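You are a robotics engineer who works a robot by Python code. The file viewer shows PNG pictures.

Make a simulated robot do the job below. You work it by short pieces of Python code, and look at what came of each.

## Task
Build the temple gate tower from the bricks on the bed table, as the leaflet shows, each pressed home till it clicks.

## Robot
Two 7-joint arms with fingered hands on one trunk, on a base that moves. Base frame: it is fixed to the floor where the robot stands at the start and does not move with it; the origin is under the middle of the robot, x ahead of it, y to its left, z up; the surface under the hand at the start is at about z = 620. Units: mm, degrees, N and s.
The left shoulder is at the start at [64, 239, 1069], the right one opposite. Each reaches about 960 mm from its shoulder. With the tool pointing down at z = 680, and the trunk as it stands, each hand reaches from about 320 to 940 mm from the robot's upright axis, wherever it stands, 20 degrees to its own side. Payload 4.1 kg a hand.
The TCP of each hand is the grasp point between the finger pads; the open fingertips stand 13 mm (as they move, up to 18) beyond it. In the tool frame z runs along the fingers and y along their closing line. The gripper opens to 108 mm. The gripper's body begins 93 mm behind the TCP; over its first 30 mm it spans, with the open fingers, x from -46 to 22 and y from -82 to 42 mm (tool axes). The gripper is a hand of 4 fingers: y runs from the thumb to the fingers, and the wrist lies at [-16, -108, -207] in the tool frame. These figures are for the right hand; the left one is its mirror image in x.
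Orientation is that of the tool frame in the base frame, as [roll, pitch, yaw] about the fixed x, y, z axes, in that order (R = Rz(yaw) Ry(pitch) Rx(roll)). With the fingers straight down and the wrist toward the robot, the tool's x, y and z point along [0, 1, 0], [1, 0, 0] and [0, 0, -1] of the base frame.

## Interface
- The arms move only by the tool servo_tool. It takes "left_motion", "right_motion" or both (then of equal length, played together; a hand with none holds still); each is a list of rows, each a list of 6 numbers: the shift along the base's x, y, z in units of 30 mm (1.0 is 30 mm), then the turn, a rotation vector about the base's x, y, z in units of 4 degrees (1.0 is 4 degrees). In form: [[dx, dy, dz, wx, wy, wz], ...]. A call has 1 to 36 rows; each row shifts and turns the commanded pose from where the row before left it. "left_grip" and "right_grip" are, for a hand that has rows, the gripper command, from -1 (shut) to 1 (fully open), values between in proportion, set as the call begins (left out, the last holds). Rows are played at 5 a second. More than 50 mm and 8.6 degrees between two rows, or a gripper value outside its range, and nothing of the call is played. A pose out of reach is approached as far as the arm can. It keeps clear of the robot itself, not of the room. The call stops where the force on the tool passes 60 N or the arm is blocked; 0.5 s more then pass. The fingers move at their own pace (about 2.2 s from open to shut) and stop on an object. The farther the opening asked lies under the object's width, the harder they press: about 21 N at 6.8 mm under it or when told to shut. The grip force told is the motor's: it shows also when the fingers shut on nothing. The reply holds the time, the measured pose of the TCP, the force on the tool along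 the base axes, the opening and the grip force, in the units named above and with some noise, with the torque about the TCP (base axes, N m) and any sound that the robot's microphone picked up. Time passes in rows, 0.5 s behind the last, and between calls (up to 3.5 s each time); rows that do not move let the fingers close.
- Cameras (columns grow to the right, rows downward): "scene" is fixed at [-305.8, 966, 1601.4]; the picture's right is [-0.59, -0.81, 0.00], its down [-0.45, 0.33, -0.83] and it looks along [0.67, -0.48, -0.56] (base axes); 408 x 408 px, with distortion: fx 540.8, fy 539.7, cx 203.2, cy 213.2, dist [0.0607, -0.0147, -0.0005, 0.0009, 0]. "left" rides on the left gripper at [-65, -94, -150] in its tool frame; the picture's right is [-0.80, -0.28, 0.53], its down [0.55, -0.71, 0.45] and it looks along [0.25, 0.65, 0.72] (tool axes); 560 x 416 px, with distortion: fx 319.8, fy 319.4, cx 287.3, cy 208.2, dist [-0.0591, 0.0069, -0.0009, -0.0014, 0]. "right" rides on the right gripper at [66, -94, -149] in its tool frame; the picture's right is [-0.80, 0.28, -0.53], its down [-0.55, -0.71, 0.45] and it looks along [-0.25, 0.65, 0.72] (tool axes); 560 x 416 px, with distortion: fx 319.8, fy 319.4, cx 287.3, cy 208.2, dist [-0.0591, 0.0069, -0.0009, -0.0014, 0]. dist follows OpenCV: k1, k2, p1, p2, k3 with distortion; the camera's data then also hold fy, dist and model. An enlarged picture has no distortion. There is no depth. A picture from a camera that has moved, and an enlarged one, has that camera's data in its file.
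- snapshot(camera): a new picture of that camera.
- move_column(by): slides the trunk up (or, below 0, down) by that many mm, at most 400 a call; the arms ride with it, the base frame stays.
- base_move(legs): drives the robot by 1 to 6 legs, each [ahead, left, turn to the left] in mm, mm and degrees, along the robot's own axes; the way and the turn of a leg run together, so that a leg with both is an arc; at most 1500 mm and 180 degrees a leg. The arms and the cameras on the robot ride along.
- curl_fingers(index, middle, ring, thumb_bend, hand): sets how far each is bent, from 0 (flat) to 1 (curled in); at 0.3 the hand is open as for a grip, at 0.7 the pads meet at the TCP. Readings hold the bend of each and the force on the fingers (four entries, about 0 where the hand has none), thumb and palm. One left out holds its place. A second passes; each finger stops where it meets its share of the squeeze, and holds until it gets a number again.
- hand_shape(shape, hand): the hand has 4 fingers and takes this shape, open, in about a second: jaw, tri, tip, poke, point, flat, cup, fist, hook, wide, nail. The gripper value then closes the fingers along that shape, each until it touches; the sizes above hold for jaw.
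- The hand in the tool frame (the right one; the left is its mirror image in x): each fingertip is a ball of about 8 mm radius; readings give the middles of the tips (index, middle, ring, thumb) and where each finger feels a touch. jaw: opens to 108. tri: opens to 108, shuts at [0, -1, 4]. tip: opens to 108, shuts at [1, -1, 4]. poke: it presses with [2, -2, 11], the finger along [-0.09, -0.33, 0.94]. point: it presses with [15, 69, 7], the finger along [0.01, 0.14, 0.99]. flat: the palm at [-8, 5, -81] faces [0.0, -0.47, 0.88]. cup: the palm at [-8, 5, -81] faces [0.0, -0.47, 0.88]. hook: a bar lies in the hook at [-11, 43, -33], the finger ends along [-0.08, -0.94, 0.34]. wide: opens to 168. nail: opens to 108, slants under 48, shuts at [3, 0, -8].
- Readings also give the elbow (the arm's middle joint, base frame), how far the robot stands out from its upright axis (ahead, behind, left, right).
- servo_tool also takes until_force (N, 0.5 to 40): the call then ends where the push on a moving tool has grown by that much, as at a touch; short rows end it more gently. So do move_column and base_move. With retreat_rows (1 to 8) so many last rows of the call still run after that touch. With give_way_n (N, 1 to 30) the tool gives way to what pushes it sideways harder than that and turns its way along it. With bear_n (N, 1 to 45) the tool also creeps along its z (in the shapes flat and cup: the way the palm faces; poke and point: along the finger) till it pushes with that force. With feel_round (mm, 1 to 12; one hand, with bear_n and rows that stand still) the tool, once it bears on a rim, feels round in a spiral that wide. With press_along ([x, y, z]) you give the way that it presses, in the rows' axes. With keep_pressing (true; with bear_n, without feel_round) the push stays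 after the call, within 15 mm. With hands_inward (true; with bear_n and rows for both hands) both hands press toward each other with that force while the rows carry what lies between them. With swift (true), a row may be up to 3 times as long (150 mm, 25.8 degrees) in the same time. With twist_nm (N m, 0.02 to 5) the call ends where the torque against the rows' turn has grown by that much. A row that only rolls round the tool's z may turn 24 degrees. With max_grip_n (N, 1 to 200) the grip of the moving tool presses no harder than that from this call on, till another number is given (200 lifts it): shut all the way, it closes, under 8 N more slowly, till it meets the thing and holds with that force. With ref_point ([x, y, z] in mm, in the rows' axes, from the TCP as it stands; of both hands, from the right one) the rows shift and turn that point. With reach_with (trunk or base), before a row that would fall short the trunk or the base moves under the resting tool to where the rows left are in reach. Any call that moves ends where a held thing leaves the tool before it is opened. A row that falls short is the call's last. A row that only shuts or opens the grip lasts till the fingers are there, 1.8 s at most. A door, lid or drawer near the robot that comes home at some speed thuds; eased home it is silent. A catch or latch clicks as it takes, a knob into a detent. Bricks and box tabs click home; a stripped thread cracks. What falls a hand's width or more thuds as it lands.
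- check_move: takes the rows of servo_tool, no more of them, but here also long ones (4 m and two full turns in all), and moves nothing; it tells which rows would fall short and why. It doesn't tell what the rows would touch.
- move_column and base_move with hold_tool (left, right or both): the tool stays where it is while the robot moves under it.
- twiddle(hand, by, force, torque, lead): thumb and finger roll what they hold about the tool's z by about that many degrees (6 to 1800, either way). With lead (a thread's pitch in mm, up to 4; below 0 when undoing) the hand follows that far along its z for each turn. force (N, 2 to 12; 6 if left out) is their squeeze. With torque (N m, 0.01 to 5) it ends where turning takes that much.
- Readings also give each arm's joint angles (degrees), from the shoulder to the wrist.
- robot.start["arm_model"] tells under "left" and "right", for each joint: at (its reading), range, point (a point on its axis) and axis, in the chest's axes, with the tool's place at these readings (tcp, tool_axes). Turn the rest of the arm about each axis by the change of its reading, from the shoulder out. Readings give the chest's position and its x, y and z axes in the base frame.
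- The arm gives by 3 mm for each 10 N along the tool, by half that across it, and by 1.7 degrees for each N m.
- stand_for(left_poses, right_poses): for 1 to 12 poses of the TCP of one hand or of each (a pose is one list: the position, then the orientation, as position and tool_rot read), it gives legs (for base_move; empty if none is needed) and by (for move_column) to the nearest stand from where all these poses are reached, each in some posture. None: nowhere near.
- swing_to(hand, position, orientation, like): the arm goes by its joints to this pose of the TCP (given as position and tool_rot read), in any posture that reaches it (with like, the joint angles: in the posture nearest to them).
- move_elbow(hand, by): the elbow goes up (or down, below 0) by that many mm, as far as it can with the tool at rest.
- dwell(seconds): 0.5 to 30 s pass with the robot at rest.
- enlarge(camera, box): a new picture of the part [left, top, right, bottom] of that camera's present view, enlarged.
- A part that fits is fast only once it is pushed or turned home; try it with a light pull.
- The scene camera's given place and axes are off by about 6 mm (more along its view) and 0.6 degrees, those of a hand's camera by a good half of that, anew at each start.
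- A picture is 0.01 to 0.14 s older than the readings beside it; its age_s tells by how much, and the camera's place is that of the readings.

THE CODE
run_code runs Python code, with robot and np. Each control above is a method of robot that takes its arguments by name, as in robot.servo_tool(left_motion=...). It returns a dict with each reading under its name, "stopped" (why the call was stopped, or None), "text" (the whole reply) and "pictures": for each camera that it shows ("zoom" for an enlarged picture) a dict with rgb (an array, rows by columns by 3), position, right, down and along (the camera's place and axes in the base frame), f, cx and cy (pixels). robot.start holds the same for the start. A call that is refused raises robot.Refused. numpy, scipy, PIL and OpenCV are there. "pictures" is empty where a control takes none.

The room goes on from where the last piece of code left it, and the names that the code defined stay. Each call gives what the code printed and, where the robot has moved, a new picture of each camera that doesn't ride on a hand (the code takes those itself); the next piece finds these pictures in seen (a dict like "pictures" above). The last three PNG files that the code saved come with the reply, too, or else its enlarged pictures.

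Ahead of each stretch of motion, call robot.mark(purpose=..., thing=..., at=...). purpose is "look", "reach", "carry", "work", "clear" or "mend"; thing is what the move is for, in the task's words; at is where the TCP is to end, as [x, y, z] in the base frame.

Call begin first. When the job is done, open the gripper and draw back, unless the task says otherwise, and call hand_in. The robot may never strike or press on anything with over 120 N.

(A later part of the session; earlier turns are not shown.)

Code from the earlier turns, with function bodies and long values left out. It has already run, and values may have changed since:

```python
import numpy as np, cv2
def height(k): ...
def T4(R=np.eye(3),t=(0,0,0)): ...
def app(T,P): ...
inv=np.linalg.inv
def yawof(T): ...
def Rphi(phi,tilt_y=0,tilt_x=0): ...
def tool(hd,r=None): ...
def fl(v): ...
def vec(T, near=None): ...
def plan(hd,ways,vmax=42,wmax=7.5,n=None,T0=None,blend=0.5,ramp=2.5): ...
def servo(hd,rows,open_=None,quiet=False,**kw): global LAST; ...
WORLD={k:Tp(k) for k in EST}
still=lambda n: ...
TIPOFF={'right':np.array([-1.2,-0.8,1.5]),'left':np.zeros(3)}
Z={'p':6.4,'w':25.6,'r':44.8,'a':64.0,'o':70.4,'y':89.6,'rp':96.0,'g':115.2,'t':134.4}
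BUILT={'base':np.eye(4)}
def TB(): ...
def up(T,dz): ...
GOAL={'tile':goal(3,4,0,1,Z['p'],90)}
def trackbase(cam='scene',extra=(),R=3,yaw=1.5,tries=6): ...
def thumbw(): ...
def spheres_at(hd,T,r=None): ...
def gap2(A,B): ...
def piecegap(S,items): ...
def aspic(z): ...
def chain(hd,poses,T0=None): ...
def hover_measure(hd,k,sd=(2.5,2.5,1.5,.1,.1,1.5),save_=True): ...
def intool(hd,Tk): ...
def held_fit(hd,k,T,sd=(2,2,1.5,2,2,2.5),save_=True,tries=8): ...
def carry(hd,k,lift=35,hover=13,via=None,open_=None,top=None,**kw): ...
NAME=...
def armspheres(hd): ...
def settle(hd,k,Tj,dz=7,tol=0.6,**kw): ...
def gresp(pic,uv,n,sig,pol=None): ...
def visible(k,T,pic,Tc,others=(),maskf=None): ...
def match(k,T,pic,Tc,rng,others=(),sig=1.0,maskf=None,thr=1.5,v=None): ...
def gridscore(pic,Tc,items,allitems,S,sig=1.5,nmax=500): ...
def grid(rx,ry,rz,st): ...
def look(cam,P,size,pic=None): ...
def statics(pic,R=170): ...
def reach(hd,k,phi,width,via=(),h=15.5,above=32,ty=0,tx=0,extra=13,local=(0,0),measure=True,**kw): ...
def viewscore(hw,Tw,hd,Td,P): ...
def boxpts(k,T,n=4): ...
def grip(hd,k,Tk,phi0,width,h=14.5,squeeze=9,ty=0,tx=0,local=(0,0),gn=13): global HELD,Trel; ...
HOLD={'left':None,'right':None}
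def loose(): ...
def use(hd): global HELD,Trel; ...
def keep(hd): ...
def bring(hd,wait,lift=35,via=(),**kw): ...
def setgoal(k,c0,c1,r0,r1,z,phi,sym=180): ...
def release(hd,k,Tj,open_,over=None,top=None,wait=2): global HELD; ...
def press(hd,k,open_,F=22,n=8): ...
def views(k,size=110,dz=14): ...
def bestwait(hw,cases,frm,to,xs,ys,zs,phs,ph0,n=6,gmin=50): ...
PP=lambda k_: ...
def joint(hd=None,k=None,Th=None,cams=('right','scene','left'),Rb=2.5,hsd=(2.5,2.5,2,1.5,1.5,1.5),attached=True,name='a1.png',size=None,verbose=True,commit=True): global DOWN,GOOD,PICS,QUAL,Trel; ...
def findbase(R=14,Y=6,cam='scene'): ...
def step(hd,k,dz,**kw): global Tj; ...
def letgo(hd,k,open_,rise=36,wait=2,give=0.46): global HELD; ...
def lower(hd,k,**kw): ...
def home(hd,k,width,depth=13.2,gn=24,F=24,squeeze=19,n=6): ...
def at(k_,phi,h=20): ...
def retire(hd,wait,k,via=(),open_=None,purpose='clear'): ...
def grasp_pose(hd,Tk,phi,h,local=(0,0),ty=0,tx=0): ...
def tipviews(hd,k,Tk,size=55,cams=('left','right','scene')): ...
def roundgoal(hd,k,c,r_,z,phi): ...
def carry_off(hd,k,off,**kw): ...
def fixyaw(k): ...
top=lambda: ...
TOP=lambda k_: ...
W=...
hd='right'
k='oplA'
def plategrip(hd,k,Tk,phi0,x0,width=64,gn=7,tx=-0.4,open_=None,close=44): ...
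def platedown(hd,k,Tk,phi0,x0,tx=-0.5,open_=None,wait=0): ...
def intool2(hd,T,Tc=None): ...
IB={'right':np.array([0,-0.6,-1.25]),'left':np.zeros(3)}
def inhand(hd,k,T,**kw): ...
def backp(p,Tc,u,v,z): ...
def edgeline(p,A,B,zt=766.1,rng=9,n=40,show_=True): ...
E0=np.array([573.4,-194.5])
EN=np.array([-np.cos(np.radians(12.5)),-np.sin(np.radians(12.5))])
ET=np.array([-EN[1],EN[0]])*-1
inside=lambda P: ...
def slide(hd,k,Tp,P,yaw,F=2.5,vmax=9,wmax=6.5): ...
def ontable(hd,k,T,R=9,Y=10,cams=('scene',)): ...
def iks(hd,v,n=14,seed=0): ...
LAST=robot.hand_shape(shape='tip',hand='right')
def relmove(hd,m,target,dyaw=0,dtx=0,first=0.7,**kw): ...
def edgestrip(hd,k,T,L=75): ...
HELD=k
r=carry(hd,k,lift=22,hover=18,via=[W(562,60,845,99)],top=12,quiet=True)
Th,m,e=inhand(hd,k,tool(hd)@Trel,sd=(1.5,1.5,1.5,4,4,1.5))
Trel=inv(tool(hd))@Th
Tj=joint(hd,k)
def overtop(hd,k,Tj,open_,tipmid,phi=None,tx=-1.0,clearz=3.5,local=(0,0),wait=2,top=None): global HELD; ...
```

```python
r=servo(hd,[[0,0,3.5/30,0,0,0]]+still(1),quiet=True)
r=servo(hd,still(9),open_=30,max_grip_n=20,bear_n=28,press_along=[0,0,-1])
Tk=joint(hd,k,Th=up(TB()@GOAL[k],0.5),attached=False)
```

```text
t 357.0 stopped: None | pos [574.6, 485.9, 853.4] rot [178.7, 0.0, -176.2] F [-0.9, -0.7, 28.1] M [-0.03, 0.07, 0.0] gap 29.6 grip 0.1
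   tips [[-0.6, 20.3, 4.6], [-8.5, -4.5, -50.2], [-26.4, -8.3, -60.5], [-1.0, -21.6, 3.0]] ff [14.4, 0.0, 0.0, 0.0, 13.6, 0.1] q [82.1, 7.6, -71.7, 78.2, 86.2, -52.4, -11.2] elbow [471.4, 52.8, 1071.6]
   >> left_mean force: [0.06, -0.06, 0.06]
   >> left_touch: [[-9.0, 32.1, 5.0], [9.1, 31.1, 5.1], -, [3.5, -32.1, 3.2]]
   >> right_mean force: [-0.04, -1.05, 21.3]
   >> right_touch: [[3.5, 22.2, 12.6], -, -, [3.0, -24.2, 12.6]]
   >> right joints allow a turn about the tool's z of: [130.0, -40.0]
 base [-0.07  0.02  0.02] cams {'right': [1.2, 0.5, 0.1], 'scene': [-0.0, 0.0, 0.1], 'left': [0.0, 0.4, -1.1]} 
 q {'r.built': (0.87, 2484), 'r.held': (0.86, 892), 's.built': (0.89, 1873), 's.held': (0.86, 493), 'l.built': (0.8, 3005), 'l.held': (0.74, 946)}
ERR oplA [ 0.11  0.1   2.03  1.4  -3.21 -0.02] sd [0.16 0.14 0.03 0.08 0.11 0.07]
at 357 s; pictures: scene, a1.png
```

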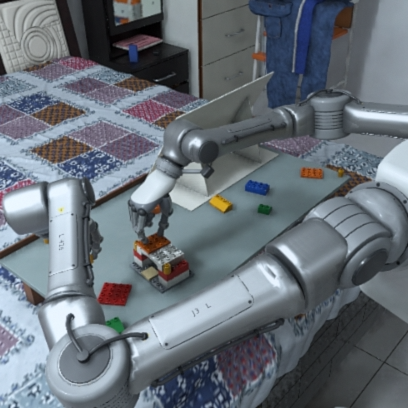

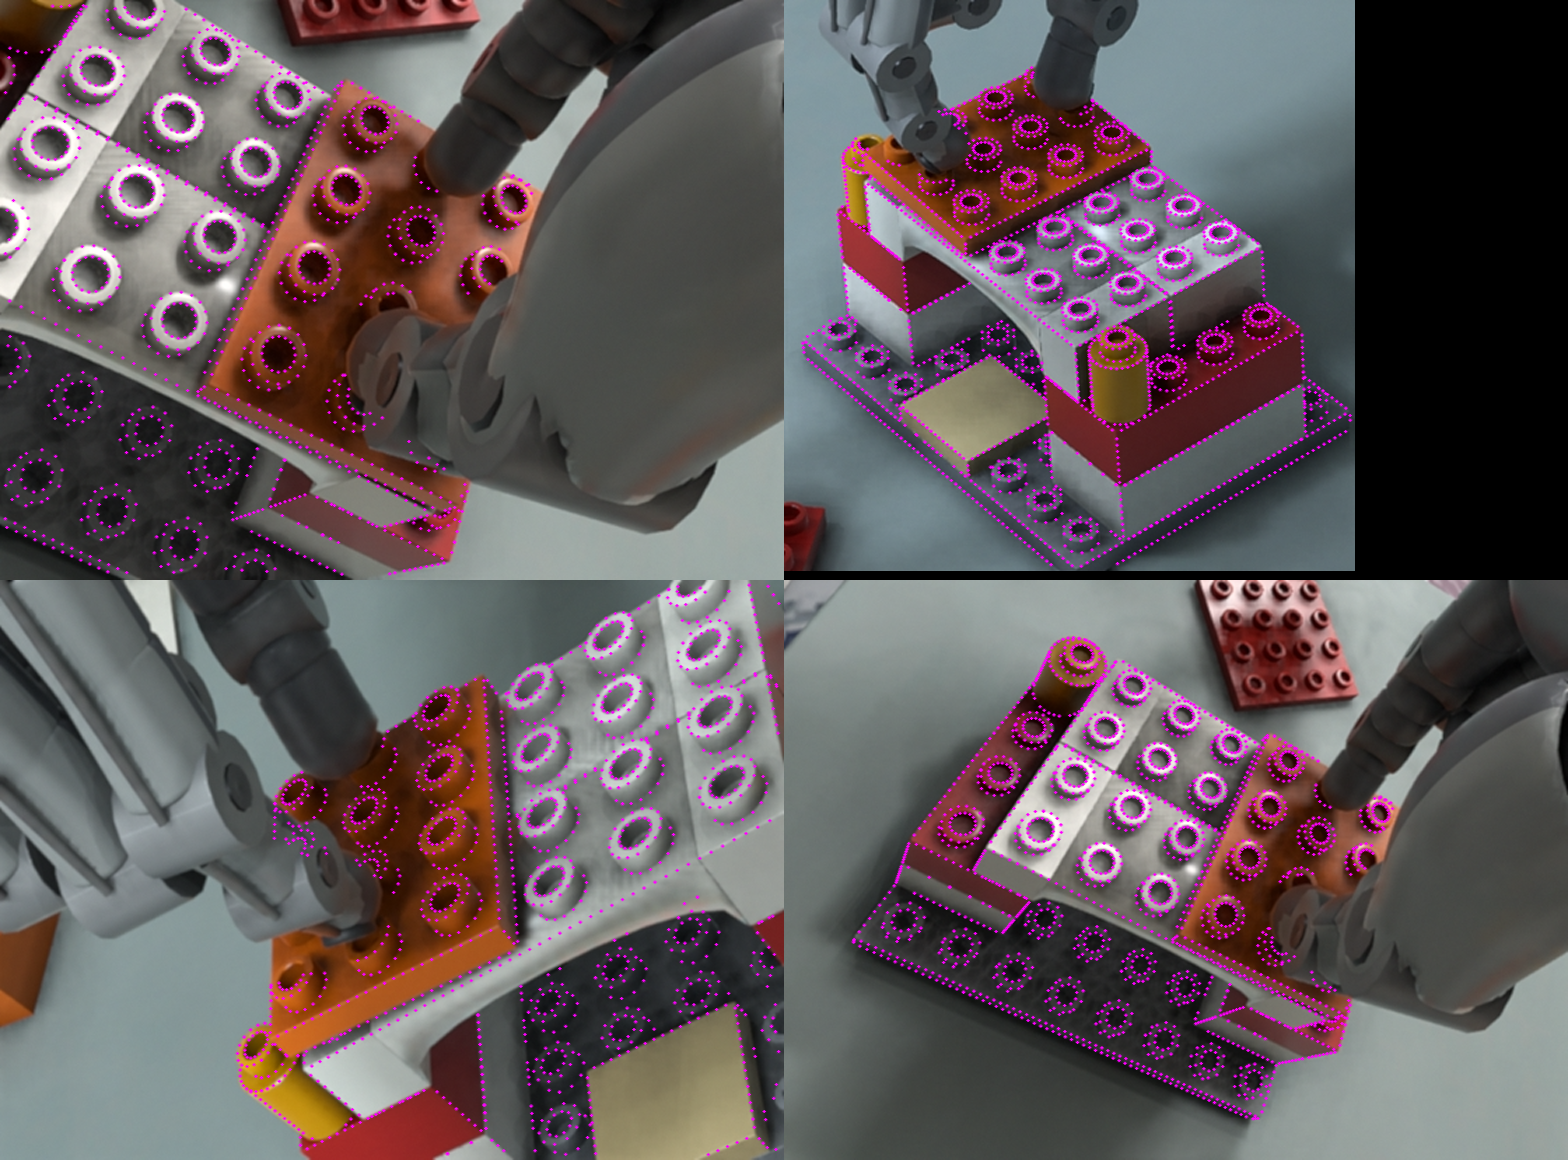

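```python
r=servo(hd,still(6),bear_n=40,press_along=[0,0,-1])
Tk=joint(hd,k,Th=up(TB()@GOAL[k],0.5),attached=False)
```

```text
t 358.7 stopped: None | pos [574.7, 485.2, 848.3] rot [179.0, 0.3, -176.2] F [-0.8, 1.1, 32.4] M [-0.11, 0.0, 0.11] gap 31.8 grip 11.3
   tips [[-0.1, 19.6, 3.5], [-8.9, -4.2, -56.9], [-27.6, -7.3, -65.0], [-0.7, -17.9, 0.9]] ff [32.5, 0.0, 0.0, 0.0, 38.5, 0.0] q [81.8, 7.3, -72.0, 77.9, 85.8, -52.2, -11.4] elbow [473.1, 51.7, 1062.2]
   >> left_mean force: [0.25, -0.02, -0.07]
   >> left_touch: [[-8.8, 31.7, 4.0], [8.8, 32.0, 4.6], -, [3.7, -31.3, 3.2]]
   >> right_mean force: [-0.62, 1.99, 34.97]
   >> right_touch: [[0.1, 19.3, 11.2], -, -, [0.0, -18.4, 10.3]]
   >> right joints allow a turn about the tool's z of: [130.0, -40.0]
   >> heard: click
 scene left out 1669 0.49
 base [-1.82 -3.73 -1.28] cams {'right': [0.6, 2.0, 1.1], 'left': [-0.7, 2.8, -1.1]} 
 q {'r.built': (0.86, 2355), 'r.held': (0.9, 872), 'l.built': (0.8, 2908), 'l.held': (0.75, 862)}
ERR oplA [ 0.06  0.06 -0.01  0.26  0.02  0.02] sd [0.38 0.35 0.04 0.09 0.12 0.14]
at 359 s; pictures: scene, a1.png
```

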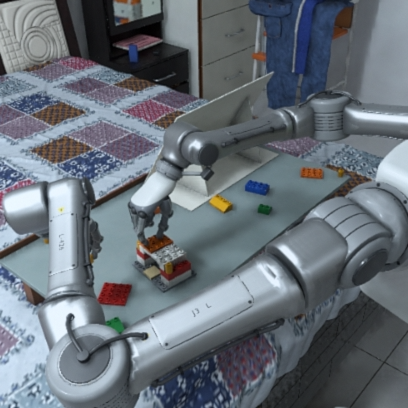

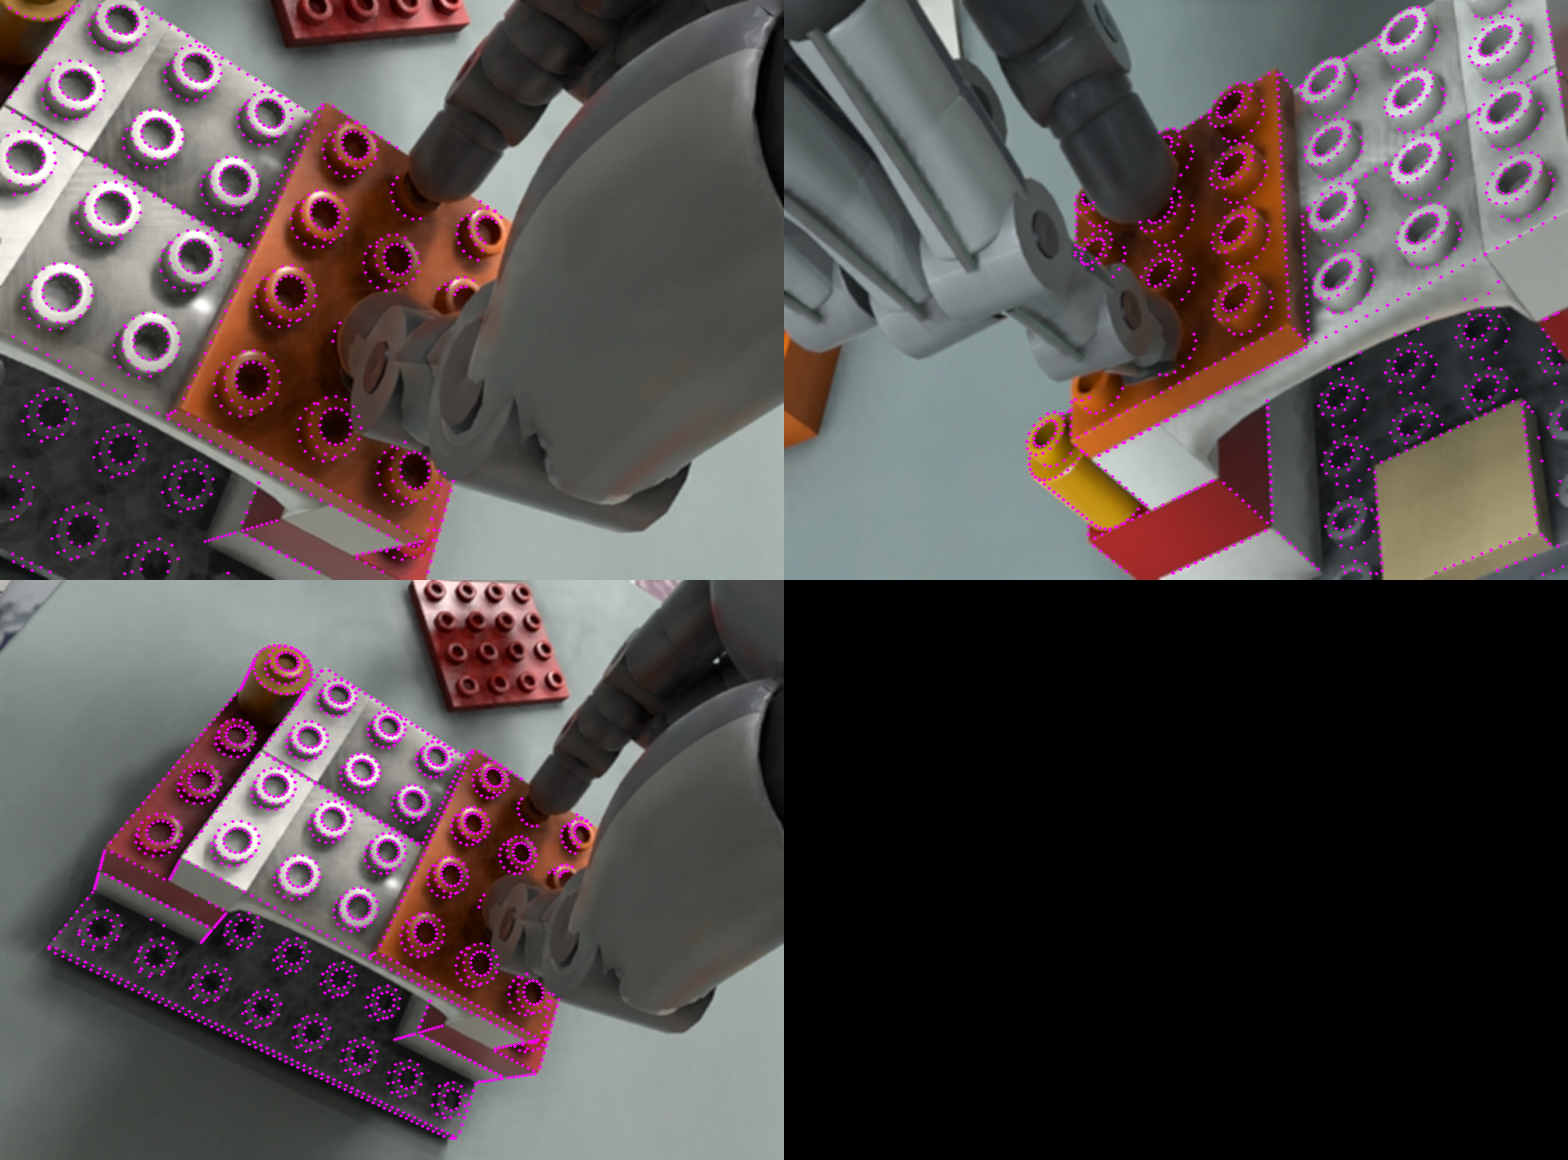

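```python
robot.mark(purpose='clear',thing=NAME[k],at=fl(tool(hd)[:3,3]+[0,0,20]))
r=servo(hd,[[0,0,f/30,0,0,0] for f in (4,4,4,3.5,3)])
views(k,100,6)
```

```text
t 360.6 stopped: stopped in row 5 (right hand): the held thing left the tool; the commanded pose is now the measured one | pos [576.0, 484.0, 849.9] rot [179.2, 0.0, -176.3] F [-0.9, 0.1, 0.6] M [0.0, 0.0, -0.02] gap 33.3 grip 0.0
   tips [[-0.4, 22.3, 3.8], [-10.3, -4.5, -51.9], [-27.1, -7.2, -59.9], [-1.5, -22.6, 2.4]] ff [0.0, 0.0, 0.0, 0.1, 0.4, 0.0] q [81.9, 7.8, -71.6, 78.7, 85.8, -52.9, -10.7] elbow [472.3, 49.9, 1070.6]
   >> left_touch: [[-11.3, 31.7, 3.7], [8.9, 32.1, 5.7], -, [4.2, -31.9, 2.6]]
   >> right_touch: [-, -, -, [1.8, -27.1, 11.7]]
   >> right joints allow a turn about the tool's z of: [130.0, -40.0]
   >> stopped in row 5 (right hand): the held thing left the tool; the commanded pose is now the measured one
at 361 s; pictures: scene, a1.png
```

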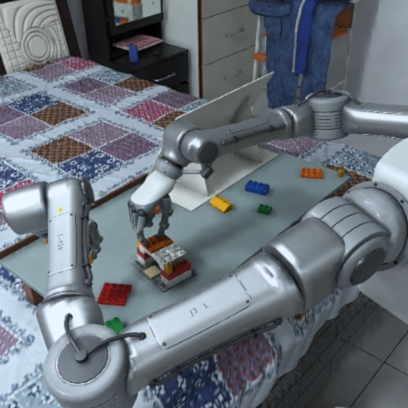

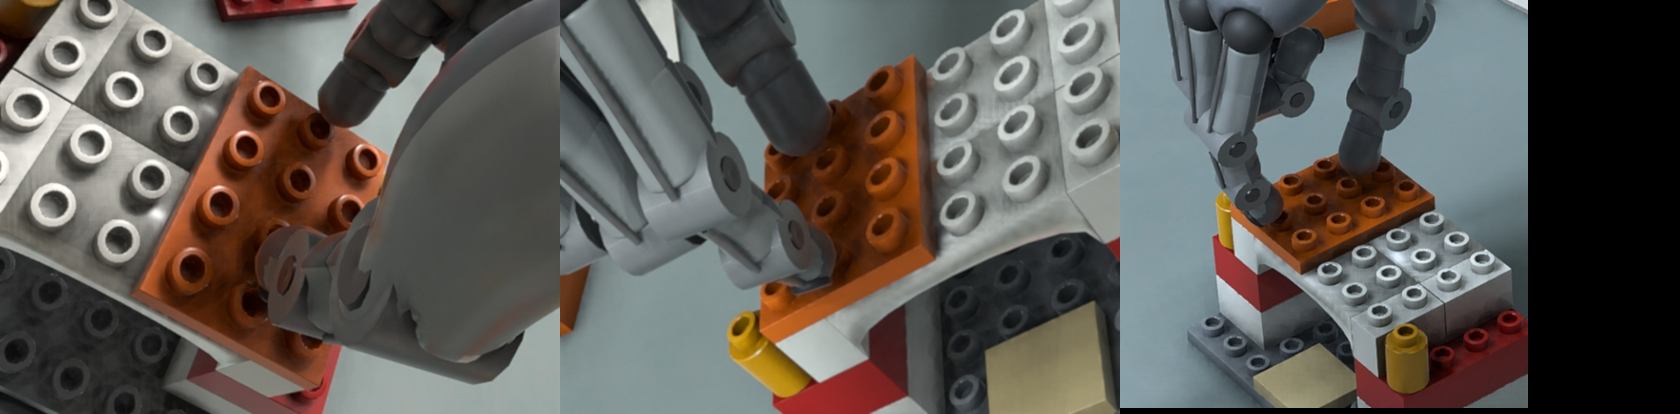

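```python
r=servo(hd,[[0,0,f/30,0,0,0] for f in (3,7,11,9)],quiet=True);print(r['right_position'],r['right_ft_force'],r['stopped'])
WORLD['base']=findbase(R=8,Y=3);joint(name='a2.png');print(TB()[:3,3],yawof(TB()))
k='oplB';ph=yawof(WORLD[k])-90-3
Tk=reach(hd,k,ph,64,via=[W(590,400,890,88),W(630,-20,850,50)],h=8,above=22,tx=-0.5,extra=10,measure=False,max_grip_n=4)
Tk=ontable(hd,k,WORLD[k],R=4,Y=2.5)
```

```text
[575.4, 483.2, 880.4] [0.2, 1.0, -0.7] None
[(173, [0.8, -3.2], -0.75), (167, [0.8, -3.2], 0.0), (151, [0.8, -3.2], -1.5), (137, [1.6, -3.2], 0.75)]
 base [ 0.54 -0.19  0.12] cams {'right': [0.3, 0.8, 0.0], 'scene': [-0.0, 0.0, 0.1], 'left': [1.2, 1.2, -0.8]} 
 q {'r.built': (0.87, 2175), 's.built': (0.89, 2364), 'l.built': (0.79, 2447)}
[551.09 475.13 766.14] 3.052732723503275
gaps: other hand 69 fingers (np.float64(7.8), 'oplB') rows 18
t 366.0 stopped: None | pos [655.1, -117.8, 798.5] rot [179.3, -0.1, 129.5] F [-1.1, 0.2, 0.4] M [0.0, 0.01, -0.02] gap 73.1 grip 0.1
   tips [[0.5, 45.0, 4.1], [-10.3, -4.1, -51.6], [-27.1, -7.2, -59.9], [-5.2, -45.3, 3.2]] ff [0.0, 0.0, 0.1, 0.0, 0.0, 0.1] q [51.2, 74.4, -66.0, 108.4, 74.1, -37.1, 9.2] elbow [284.7, -361.2, 1092.3]
   >> left_touch: [[-9.3, 31.4, 3.6], [9.6, 32.8, 4.1], -, [3.9, -31.5, 3.5]]
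   >> right joints allow a turn about the tool's z of: [150.0, -180.0]
 on table [ 655.1 -119.4  767. ] 132.8 (0.91, 617) in hand [-0.8 -1.2 32.3] inside 96.0
at 366 s; pictures: scene, a2.png, a1.png
```

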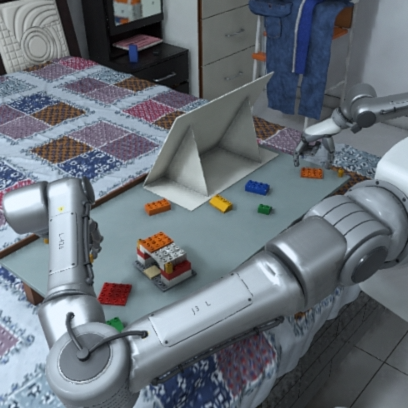

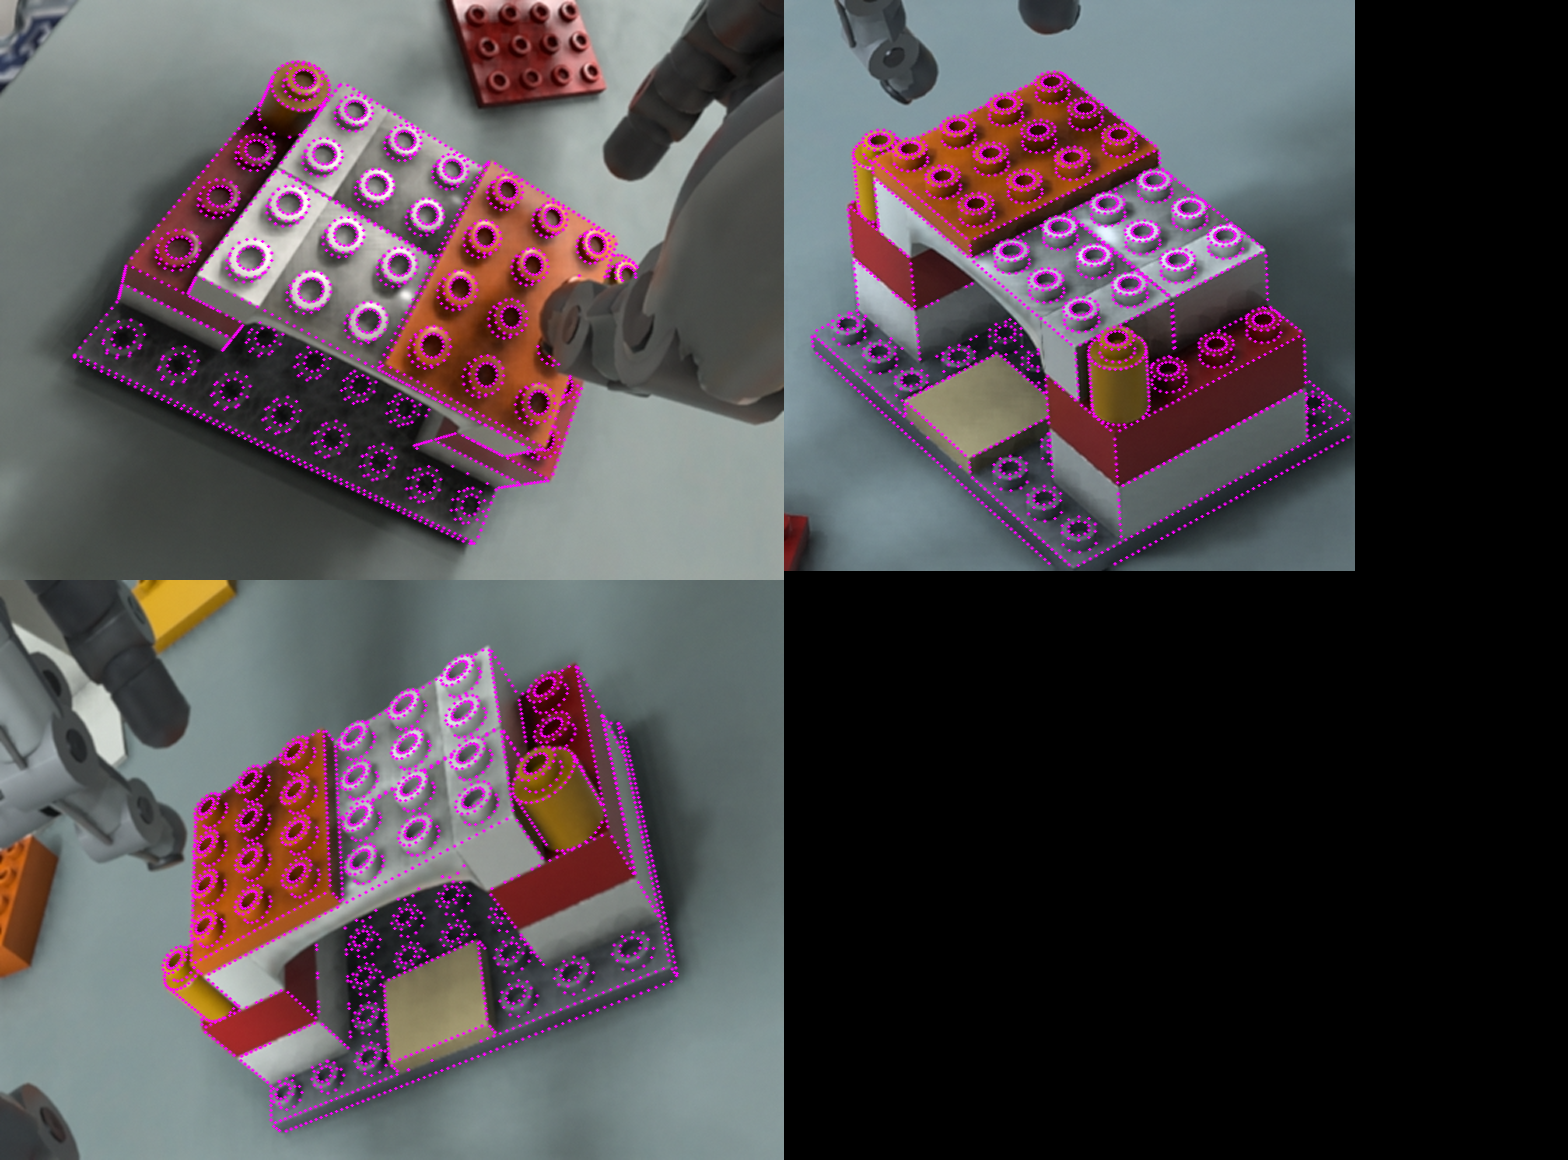

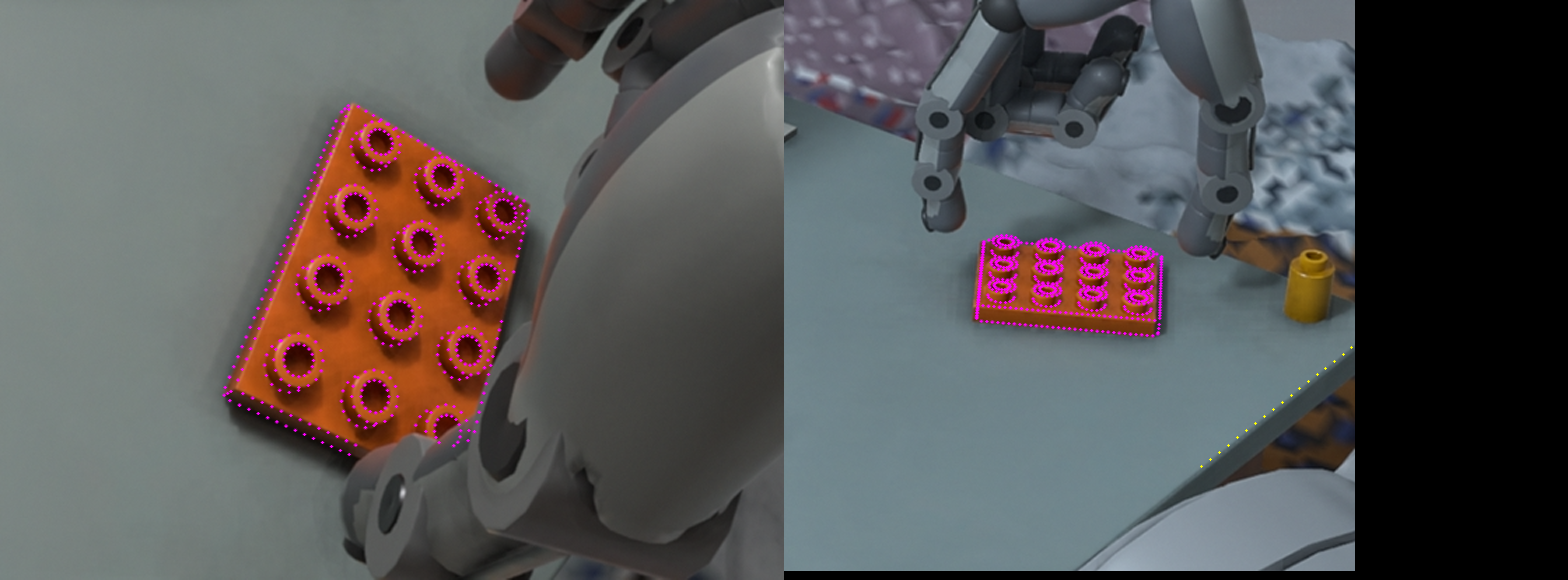

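```python
m=intool2(hd,Tk)[:3,3]+IB[hd]
r=relmove(hd,m,[-1.8,-0.5,12.0],until_force=2.5,quiet=True);print(r['right_position'],r['right_ft_force'],r['stopped'],r.get('right_touch'))
r=servo(hd,still(3),open_=57,max_grip_n=4,bear_n=4,press_along=[0,0,-1],quiet=True);print(r['right_ft_force'],r['right_grip_force'],r.get('right_touch'),r['stopped'])
Tk=ontable(hd,k,Tk,R=4,Y=2.5,cams=())
Trel=inv(tool(hd))@Tk
P1=E0+ET*125-EN*7.5;print(P1)
robot.mark(purpose='carry',thing=NAME[k],at=fl([*P1,778]))
r=slide(hd,k,Tk,P1,194,F=4,vmax=10,wmax=5.5)
Tk=ontable(hd,k,tool(hd)@Trel,R=8,Y=10,cams=());edgestrip(hd,k,Tk)
```

```text
[655.6, -116.7, 777.8] [0.0, -0.8, -0.5] None None
[0.8, -0.8, 4.6] 4.0 [[0.0, 29.5, 7.3], None, None, [-4.0, -33.5, 6.7]] None
 on table [ 656.6 -117.7  766.6] 132.8 (0.88, 462) in hand [-1.6 -2.1 12.5] inside 97.8
[553.67 -70.84]
14 rows (np.float64(11.2), 'goldD') 106
t 373.2 stopped: None | pos [551.5, -71.5, 777.9] rot [179.7, 0.1, -169.2] F [2.4, -0.8, 5.2] M [-0.04, -0.03, -0.01] gap 58.2 grip 3.2
   tips [[-0.2, 32.9, 3.9], [-10.0, -3.2, -58.7], [-27.2, -6.1, -66.8], [-4.3, -39.5, 3.6]] ff [2.5, 0.0, 0.0, 0.1, 3.9, 0.1] q [50.9, 70.5, -59.4, 106.7, 113.8, -62.1, -65.8] elbow [301.6, -348.4, 1075.3]
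   >> left_touch: [[-9.3, 31.2, 4.6], [9.6, 32.5, 4.6], -, [4.1, -32.1, 2.7]]
   >> right_touch: [[-0.3, 29.8, 8.4], -, -, [-4.1, -33.9, 8.5]]
   >> right joints allow a turn about the tool's z of: [190.0, -150.0]
 on table [557.1 -74.5 766.7] -167.6 (0.92, 406) in hand [-5.4 -2.7 13.8] inside 10.1
at 373 s; pictures: scene, a1.png
```

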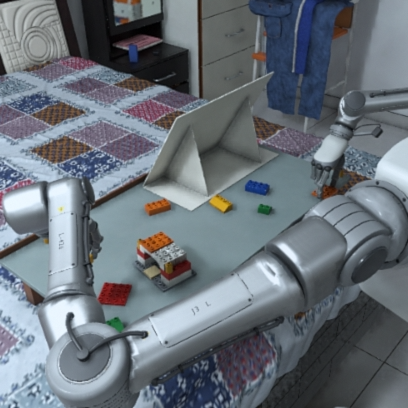

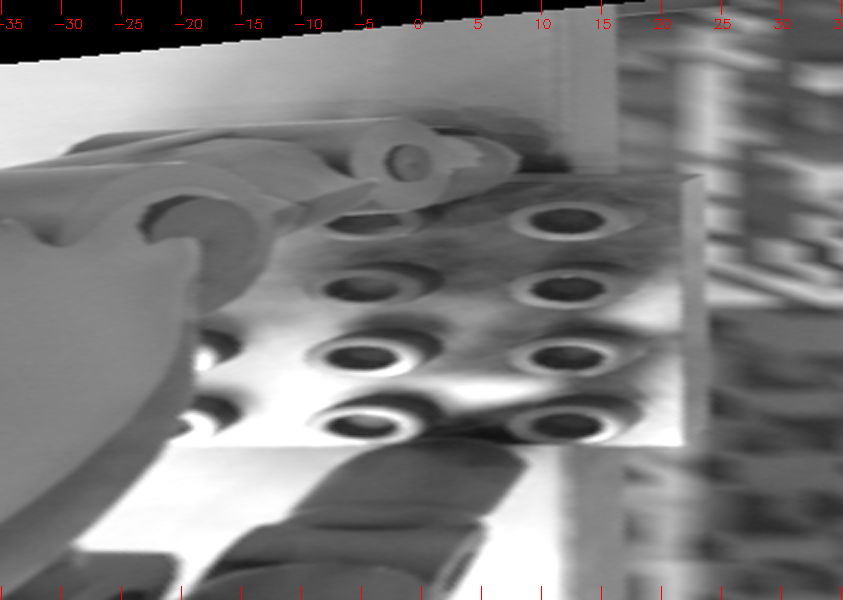

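```python
Trel=inv(tool(hd))@Tk
r=slide(hd,k,Tk,Tk[:2,3]+EN*3.8,yawof(Tk)+0.3,F=3,vmax=2,wmax=2)
Tk=ontable(hd,k,tool(hd)@Trel,R=4,Y=2.5,cams=());edgestrip(hd,k,Tk)
m=intool2(hd,Tk)[:3,3]+IB[hd]
```

```text
5 rows (np.float64(46.4), 'goldD') 200
t 374.7 stopped: None | pos [547.3, -72.5, 777.8] rot [179.7, 0.1, -168.7] F [0.4, -1.2, 2.7] M [-0.01, 0.0, 0.0] gap 58.6 grip 4.1
   tips [[0.0, 33.2, 3.8], [-10.2, -3.8, -57.1], [-27.0, -5.6, -66.3], [-3.8, -37.4, 4.2]] ff [2.5, 0.0, 0.1, 0.1, 3.1, 0.0] q [50.6, 70.8, -59.4, 107.4, 113.8, -62.2, -66.1] elbow [297.2, -352.7, 1075.6]
   >> left_touch: [[-10.3, 31.1, 5.1], [8.0, 31.9, 4.9], -, [4.6, -31.5, 3.4]]
   >> right_touch: [[0.8, 28.8, 7.6], -, -, [-3.9, -33.2, 7.4]]
   >> right joints allow a turn about the tool's z of: [190.0, -150.0]
 on table [553.6 -73.2 765.4] -167.2 (0.93, 401) in hand [-5.6 -1.9 13.5] inside 7.0
at 375 s; pictures: scene, a1.png
```

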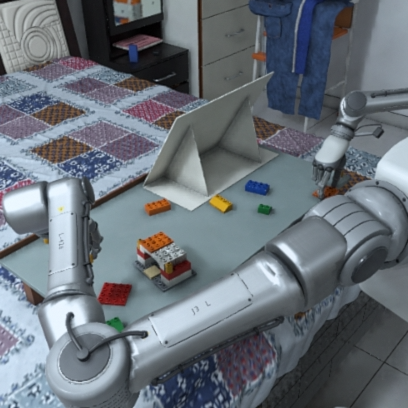

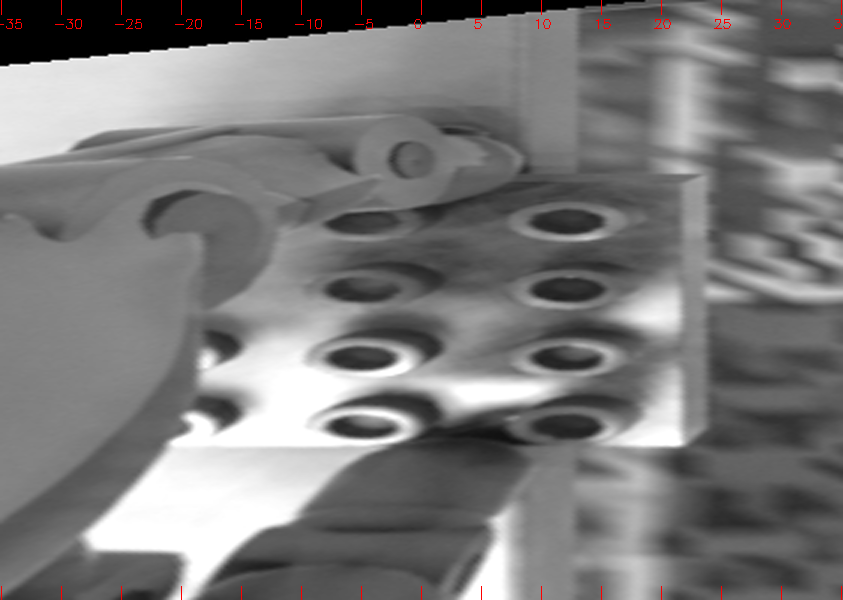

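```python
def edgepinch(hd,k,Tk,x0,zf=7.2,gn=9):
    m=intool2(hd,Tk)[:3,3]+IB[hd];xt=tool(hd)[:3,0];yt=tool(hd)[:3,1];dx=m[0]-x0;dy=m[1]+0.5
    robot.mark(purpose='reach',thing=NAME[k],at=fl(tool(hd)[:3,3]+dx*xt-[0,0,6]))
    rows=[[0,0,1.2/30,0,0,0],[0,0,1.0/30,0,0,0]]+[fl(np.r_[(xt*dx+yt*dy)*a/30,0,0,0]) for a in (0.3,0.4,0.3)]
    r=servo(hd,rows,open_=74,quiet=True);print(r[hd+'_position'],r[hd+'_ft_force'],r['stopped']);assert r['stopped'] is None
    Tk=ontable(hd,k,Tk,R=4,Y=2.5,cams=());m=intool2(hd,Tk)[:3,3]+IB[hd];assert abs(m[0]-x0)<2.5
    r=relmove(hd,m,[x0,-0.5,zf],vmax=2.5,until_force=2,quiet=True);print(r[hd+'_position'],r[hd+'_ft_force'],r['stopped'],r.get(hd+'_touch'));assert r['stopped'] is None
    Tk=ontable(hd,k,Tk,R=4,Y=2.5,cams=());m=intool2(hd,Tk)[:3,3]+IB[hd];assert abs(m[0]-x0)<2.2 and 5.8<m[2]<8.8
    r=servo(hd,still(4),open_=50,max_grip_n=gn)
    return inhand(hd,k,Tk)[0]
Th=edgepinch(hd,k,Tk,-18)
```

```text
[535.2, -75.8, 780.0] [-0.6, -0.6, -0.5] None
 on table [553.6 -74.4 765.6] -166.9 (0.89, 287) in hand [-18.4  -0.7  13.7] inside 6.7
[536.9, -78.1, 775.1] [-0.2, 0.1, -0.2] stopped in row 5 (right hand): the force on the tool changed by as much as was asked; the commanded pose now lies on the row's line, as far along as the tool got None
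Traceback (most recent call last):
  File "code174", line 11, in <module>
    Th=edgepinch(hd,k,Tk,-18)
  File "code174", line 7, in edgepinch
    r=relmove(hd,m,[x0,-0.5,zf],vmax=2.5,until_force=2,quiet=True);print(r[hd+'_position'],r[hd+'_ft_force'],r['stopped'],r.get(hd+'_touch'));assert r['stopped'] is None
                                                                                                                                                     ^^^^^^^^^^^^^^^^^^^^
AssertionError
at 378 s; pictures: scene, a1.png
```

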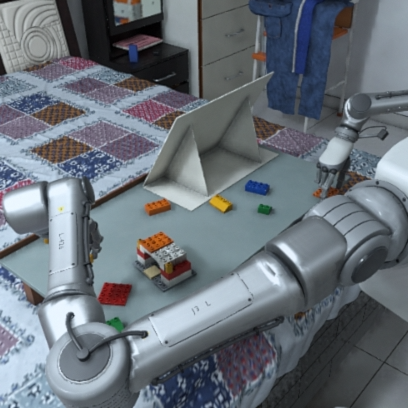

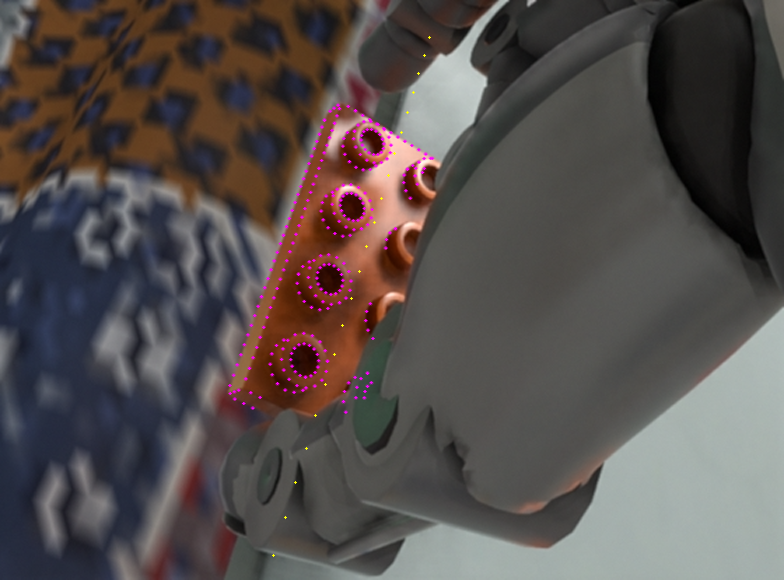

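```python
Tk=ontable(hd,k,WORLD[k],R=4,Y=2.5,cams=());m=intool2(hd,Tk)[:3,3]+IB[hd];print(LAST['right_fingertips'])
```

```text
on table [553.5 -73.7 765.9] -166.8 (0.84, 298) in hand [-17.6  -0.4  10.7] inside 6.8
[[0.6, 44.9, 3.4], [-9.5, -3.8, -51.2], [-26.5, -7.5, -59.8], [-4.9, -45.0, 3.3]]
at 378 s; pictures: a1.png
```

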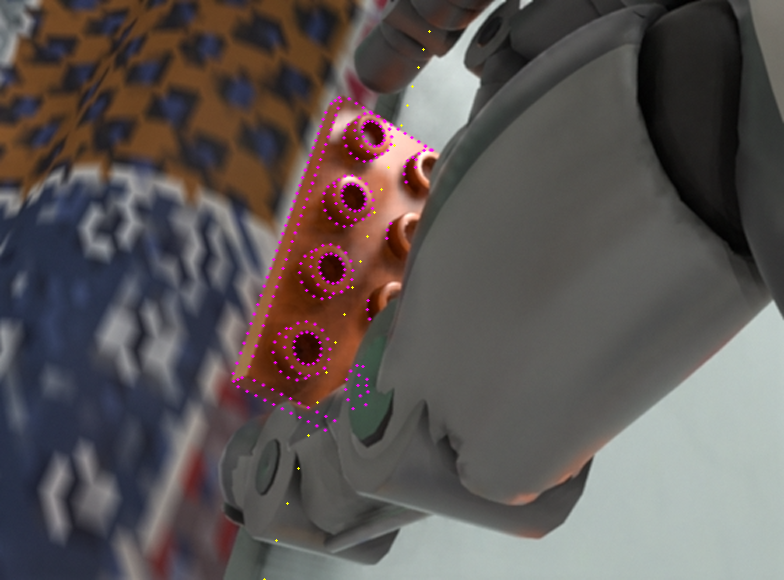

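```python
r=relmove(hd,m,[-19.3,-0.5,7.5],vmax=2,until_force=3,quiet=True);print(r[hd+'_position'],r[hd+'_ft_force'],r['stopped'],r.get(hd+'_touch'))
Tk=ontable(hd,k,Tk,R=4,Y=2.5,cams=());m=intool2(hd,Tk)[:3,3]+IB[hd]
if abs(m[0]+19)<1.8 and 5.8<m[2]<8.9:
    r=servo(hd,still(4),open_=50,max_grip_n=9)
    Th,m,e=inhand(hd,k,Tk)
```

```text
[534.4, -76.7, 771.6] [-0.1, 0.1, 0.2] None None
 on table [553.4 -74.7 765.8] -166.8 (0.89, 260) in hand [-18.8  -1.    7.7] inside 6.4
t 381.2 stopped: None | pos [534.4, -76.7, 771.6] rot [179.6, 0.1, -168.7] F [0.0, 0.2, 0.1] M [0.05, 0.02, -0.02] gap 60.6 grip 8.8
   tips [[0.1, 35.1, 4.6], [-10.0, -3.1, -62.8], [-26.6, -5.8, -70.7], [-4.2, -39.0, 3.2]] ff [8.0, 0.1, 0.0, 0.0, 8.1, 0.0] q [49.0, 72.1, -59.2, 109.6, 113.3, -61.1, -65.9] elbow [289.2, -356.0, 1073.6]
   >> left_mean force: [0.27, 0.11, -0.03]
   >> left_touch: [[-9.7, 31.7, 5.2], [9.8, 32.3, 3.6], -, [4.8, -31.9, 2.4]]
   >> right_mean force: [0.17, -0.11, 0.04]
   >> right_touch: [[0.6, 29.9, 4.6], -, -, [-4.1, -32.6, 3.3]]
   >> right joints allow a turn about the tool's z of: [150.0, -150.0]
 piece in hand [-19.25  -0.03   8.79] [-0.17 -0.85 -2.48] (0.91, 241)
at 381 s; pictures: scene, a1.png
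```

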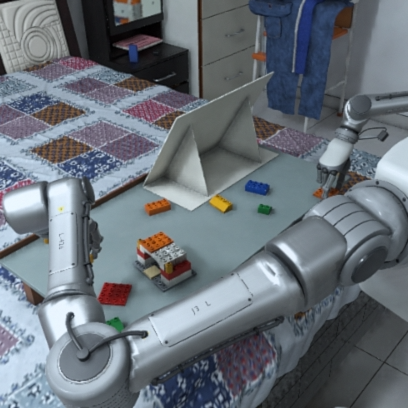

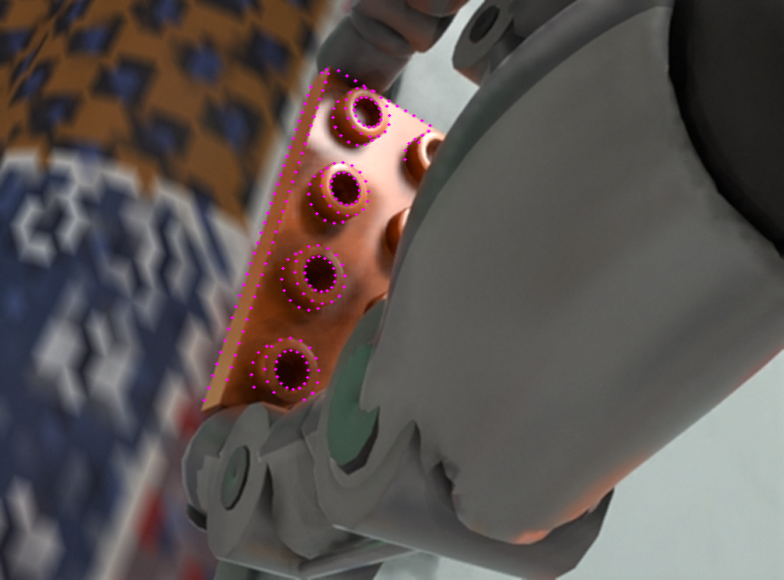

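```python
Trel=inv(tool(hd))@Th;HELD=k;keep(hd)
setgoal(k,4,6,1,4,Z['a'],92)
r=carry_off(hd,k,(-2,0),lift=30,hover=18,via=[W(560,40,845,99)],top=12,quiet=True);print(r['t'],r['stopped'],r['right_grip_force'],r.get('right_touch'),r['right_joint angles'])
Th,m,e=inhand(hd,k,tool(hd)@Trel,sd=(1.5,1.5,1.5,4,4,1.5));Trel=inv(tool(hd))@Th
Tj=joint(hd,k)
if GOOD: keep(hd)
```

```text
goal oplB hand heading 90.7 yaw 180
gaps: other hand 79 fingers (np.float64(8.7), 'archA') piece (np.float64(7.6), 'oplA') stand 148
385.7 None 9.5 [[-0.4, 29.2, 3.9], None, None, [-3.9, -32.8, 3.2]] [78.7, 10.8, -72.5, 95.4, 73.1, -55.6, 8.5]
 piece in hand [-18.96  -0.33   9.39] [-0.26  2.42 -2.73] (0.93, 240)
 in hand [-0.01  0.11 -0.18  0.06  0.24  0.03] 0.95
 base [ 0.01 -0.04  0.08] cams {'right': [0.3, -0.2, 0.4], 'scene': [-0.0, 0.0, 0.1], 'left': [0.7, 0.7, 0.3]} 
 q {'r.built': (0.83, 1834), 'r.held': (0.94, 478), 's.built': (0.87, 1514), 's.held': (0.82, 556), 'l.built': (0.77, 3301), 'l.held': (0.69, 582)}
ERR oplB [-2.89  0.5  18.73 -0.15  3.66  0.21] sd [0.17 0.15 0.04 0.09 0.1  0.07]
at 386 s; pictures: scene, a1.png
```

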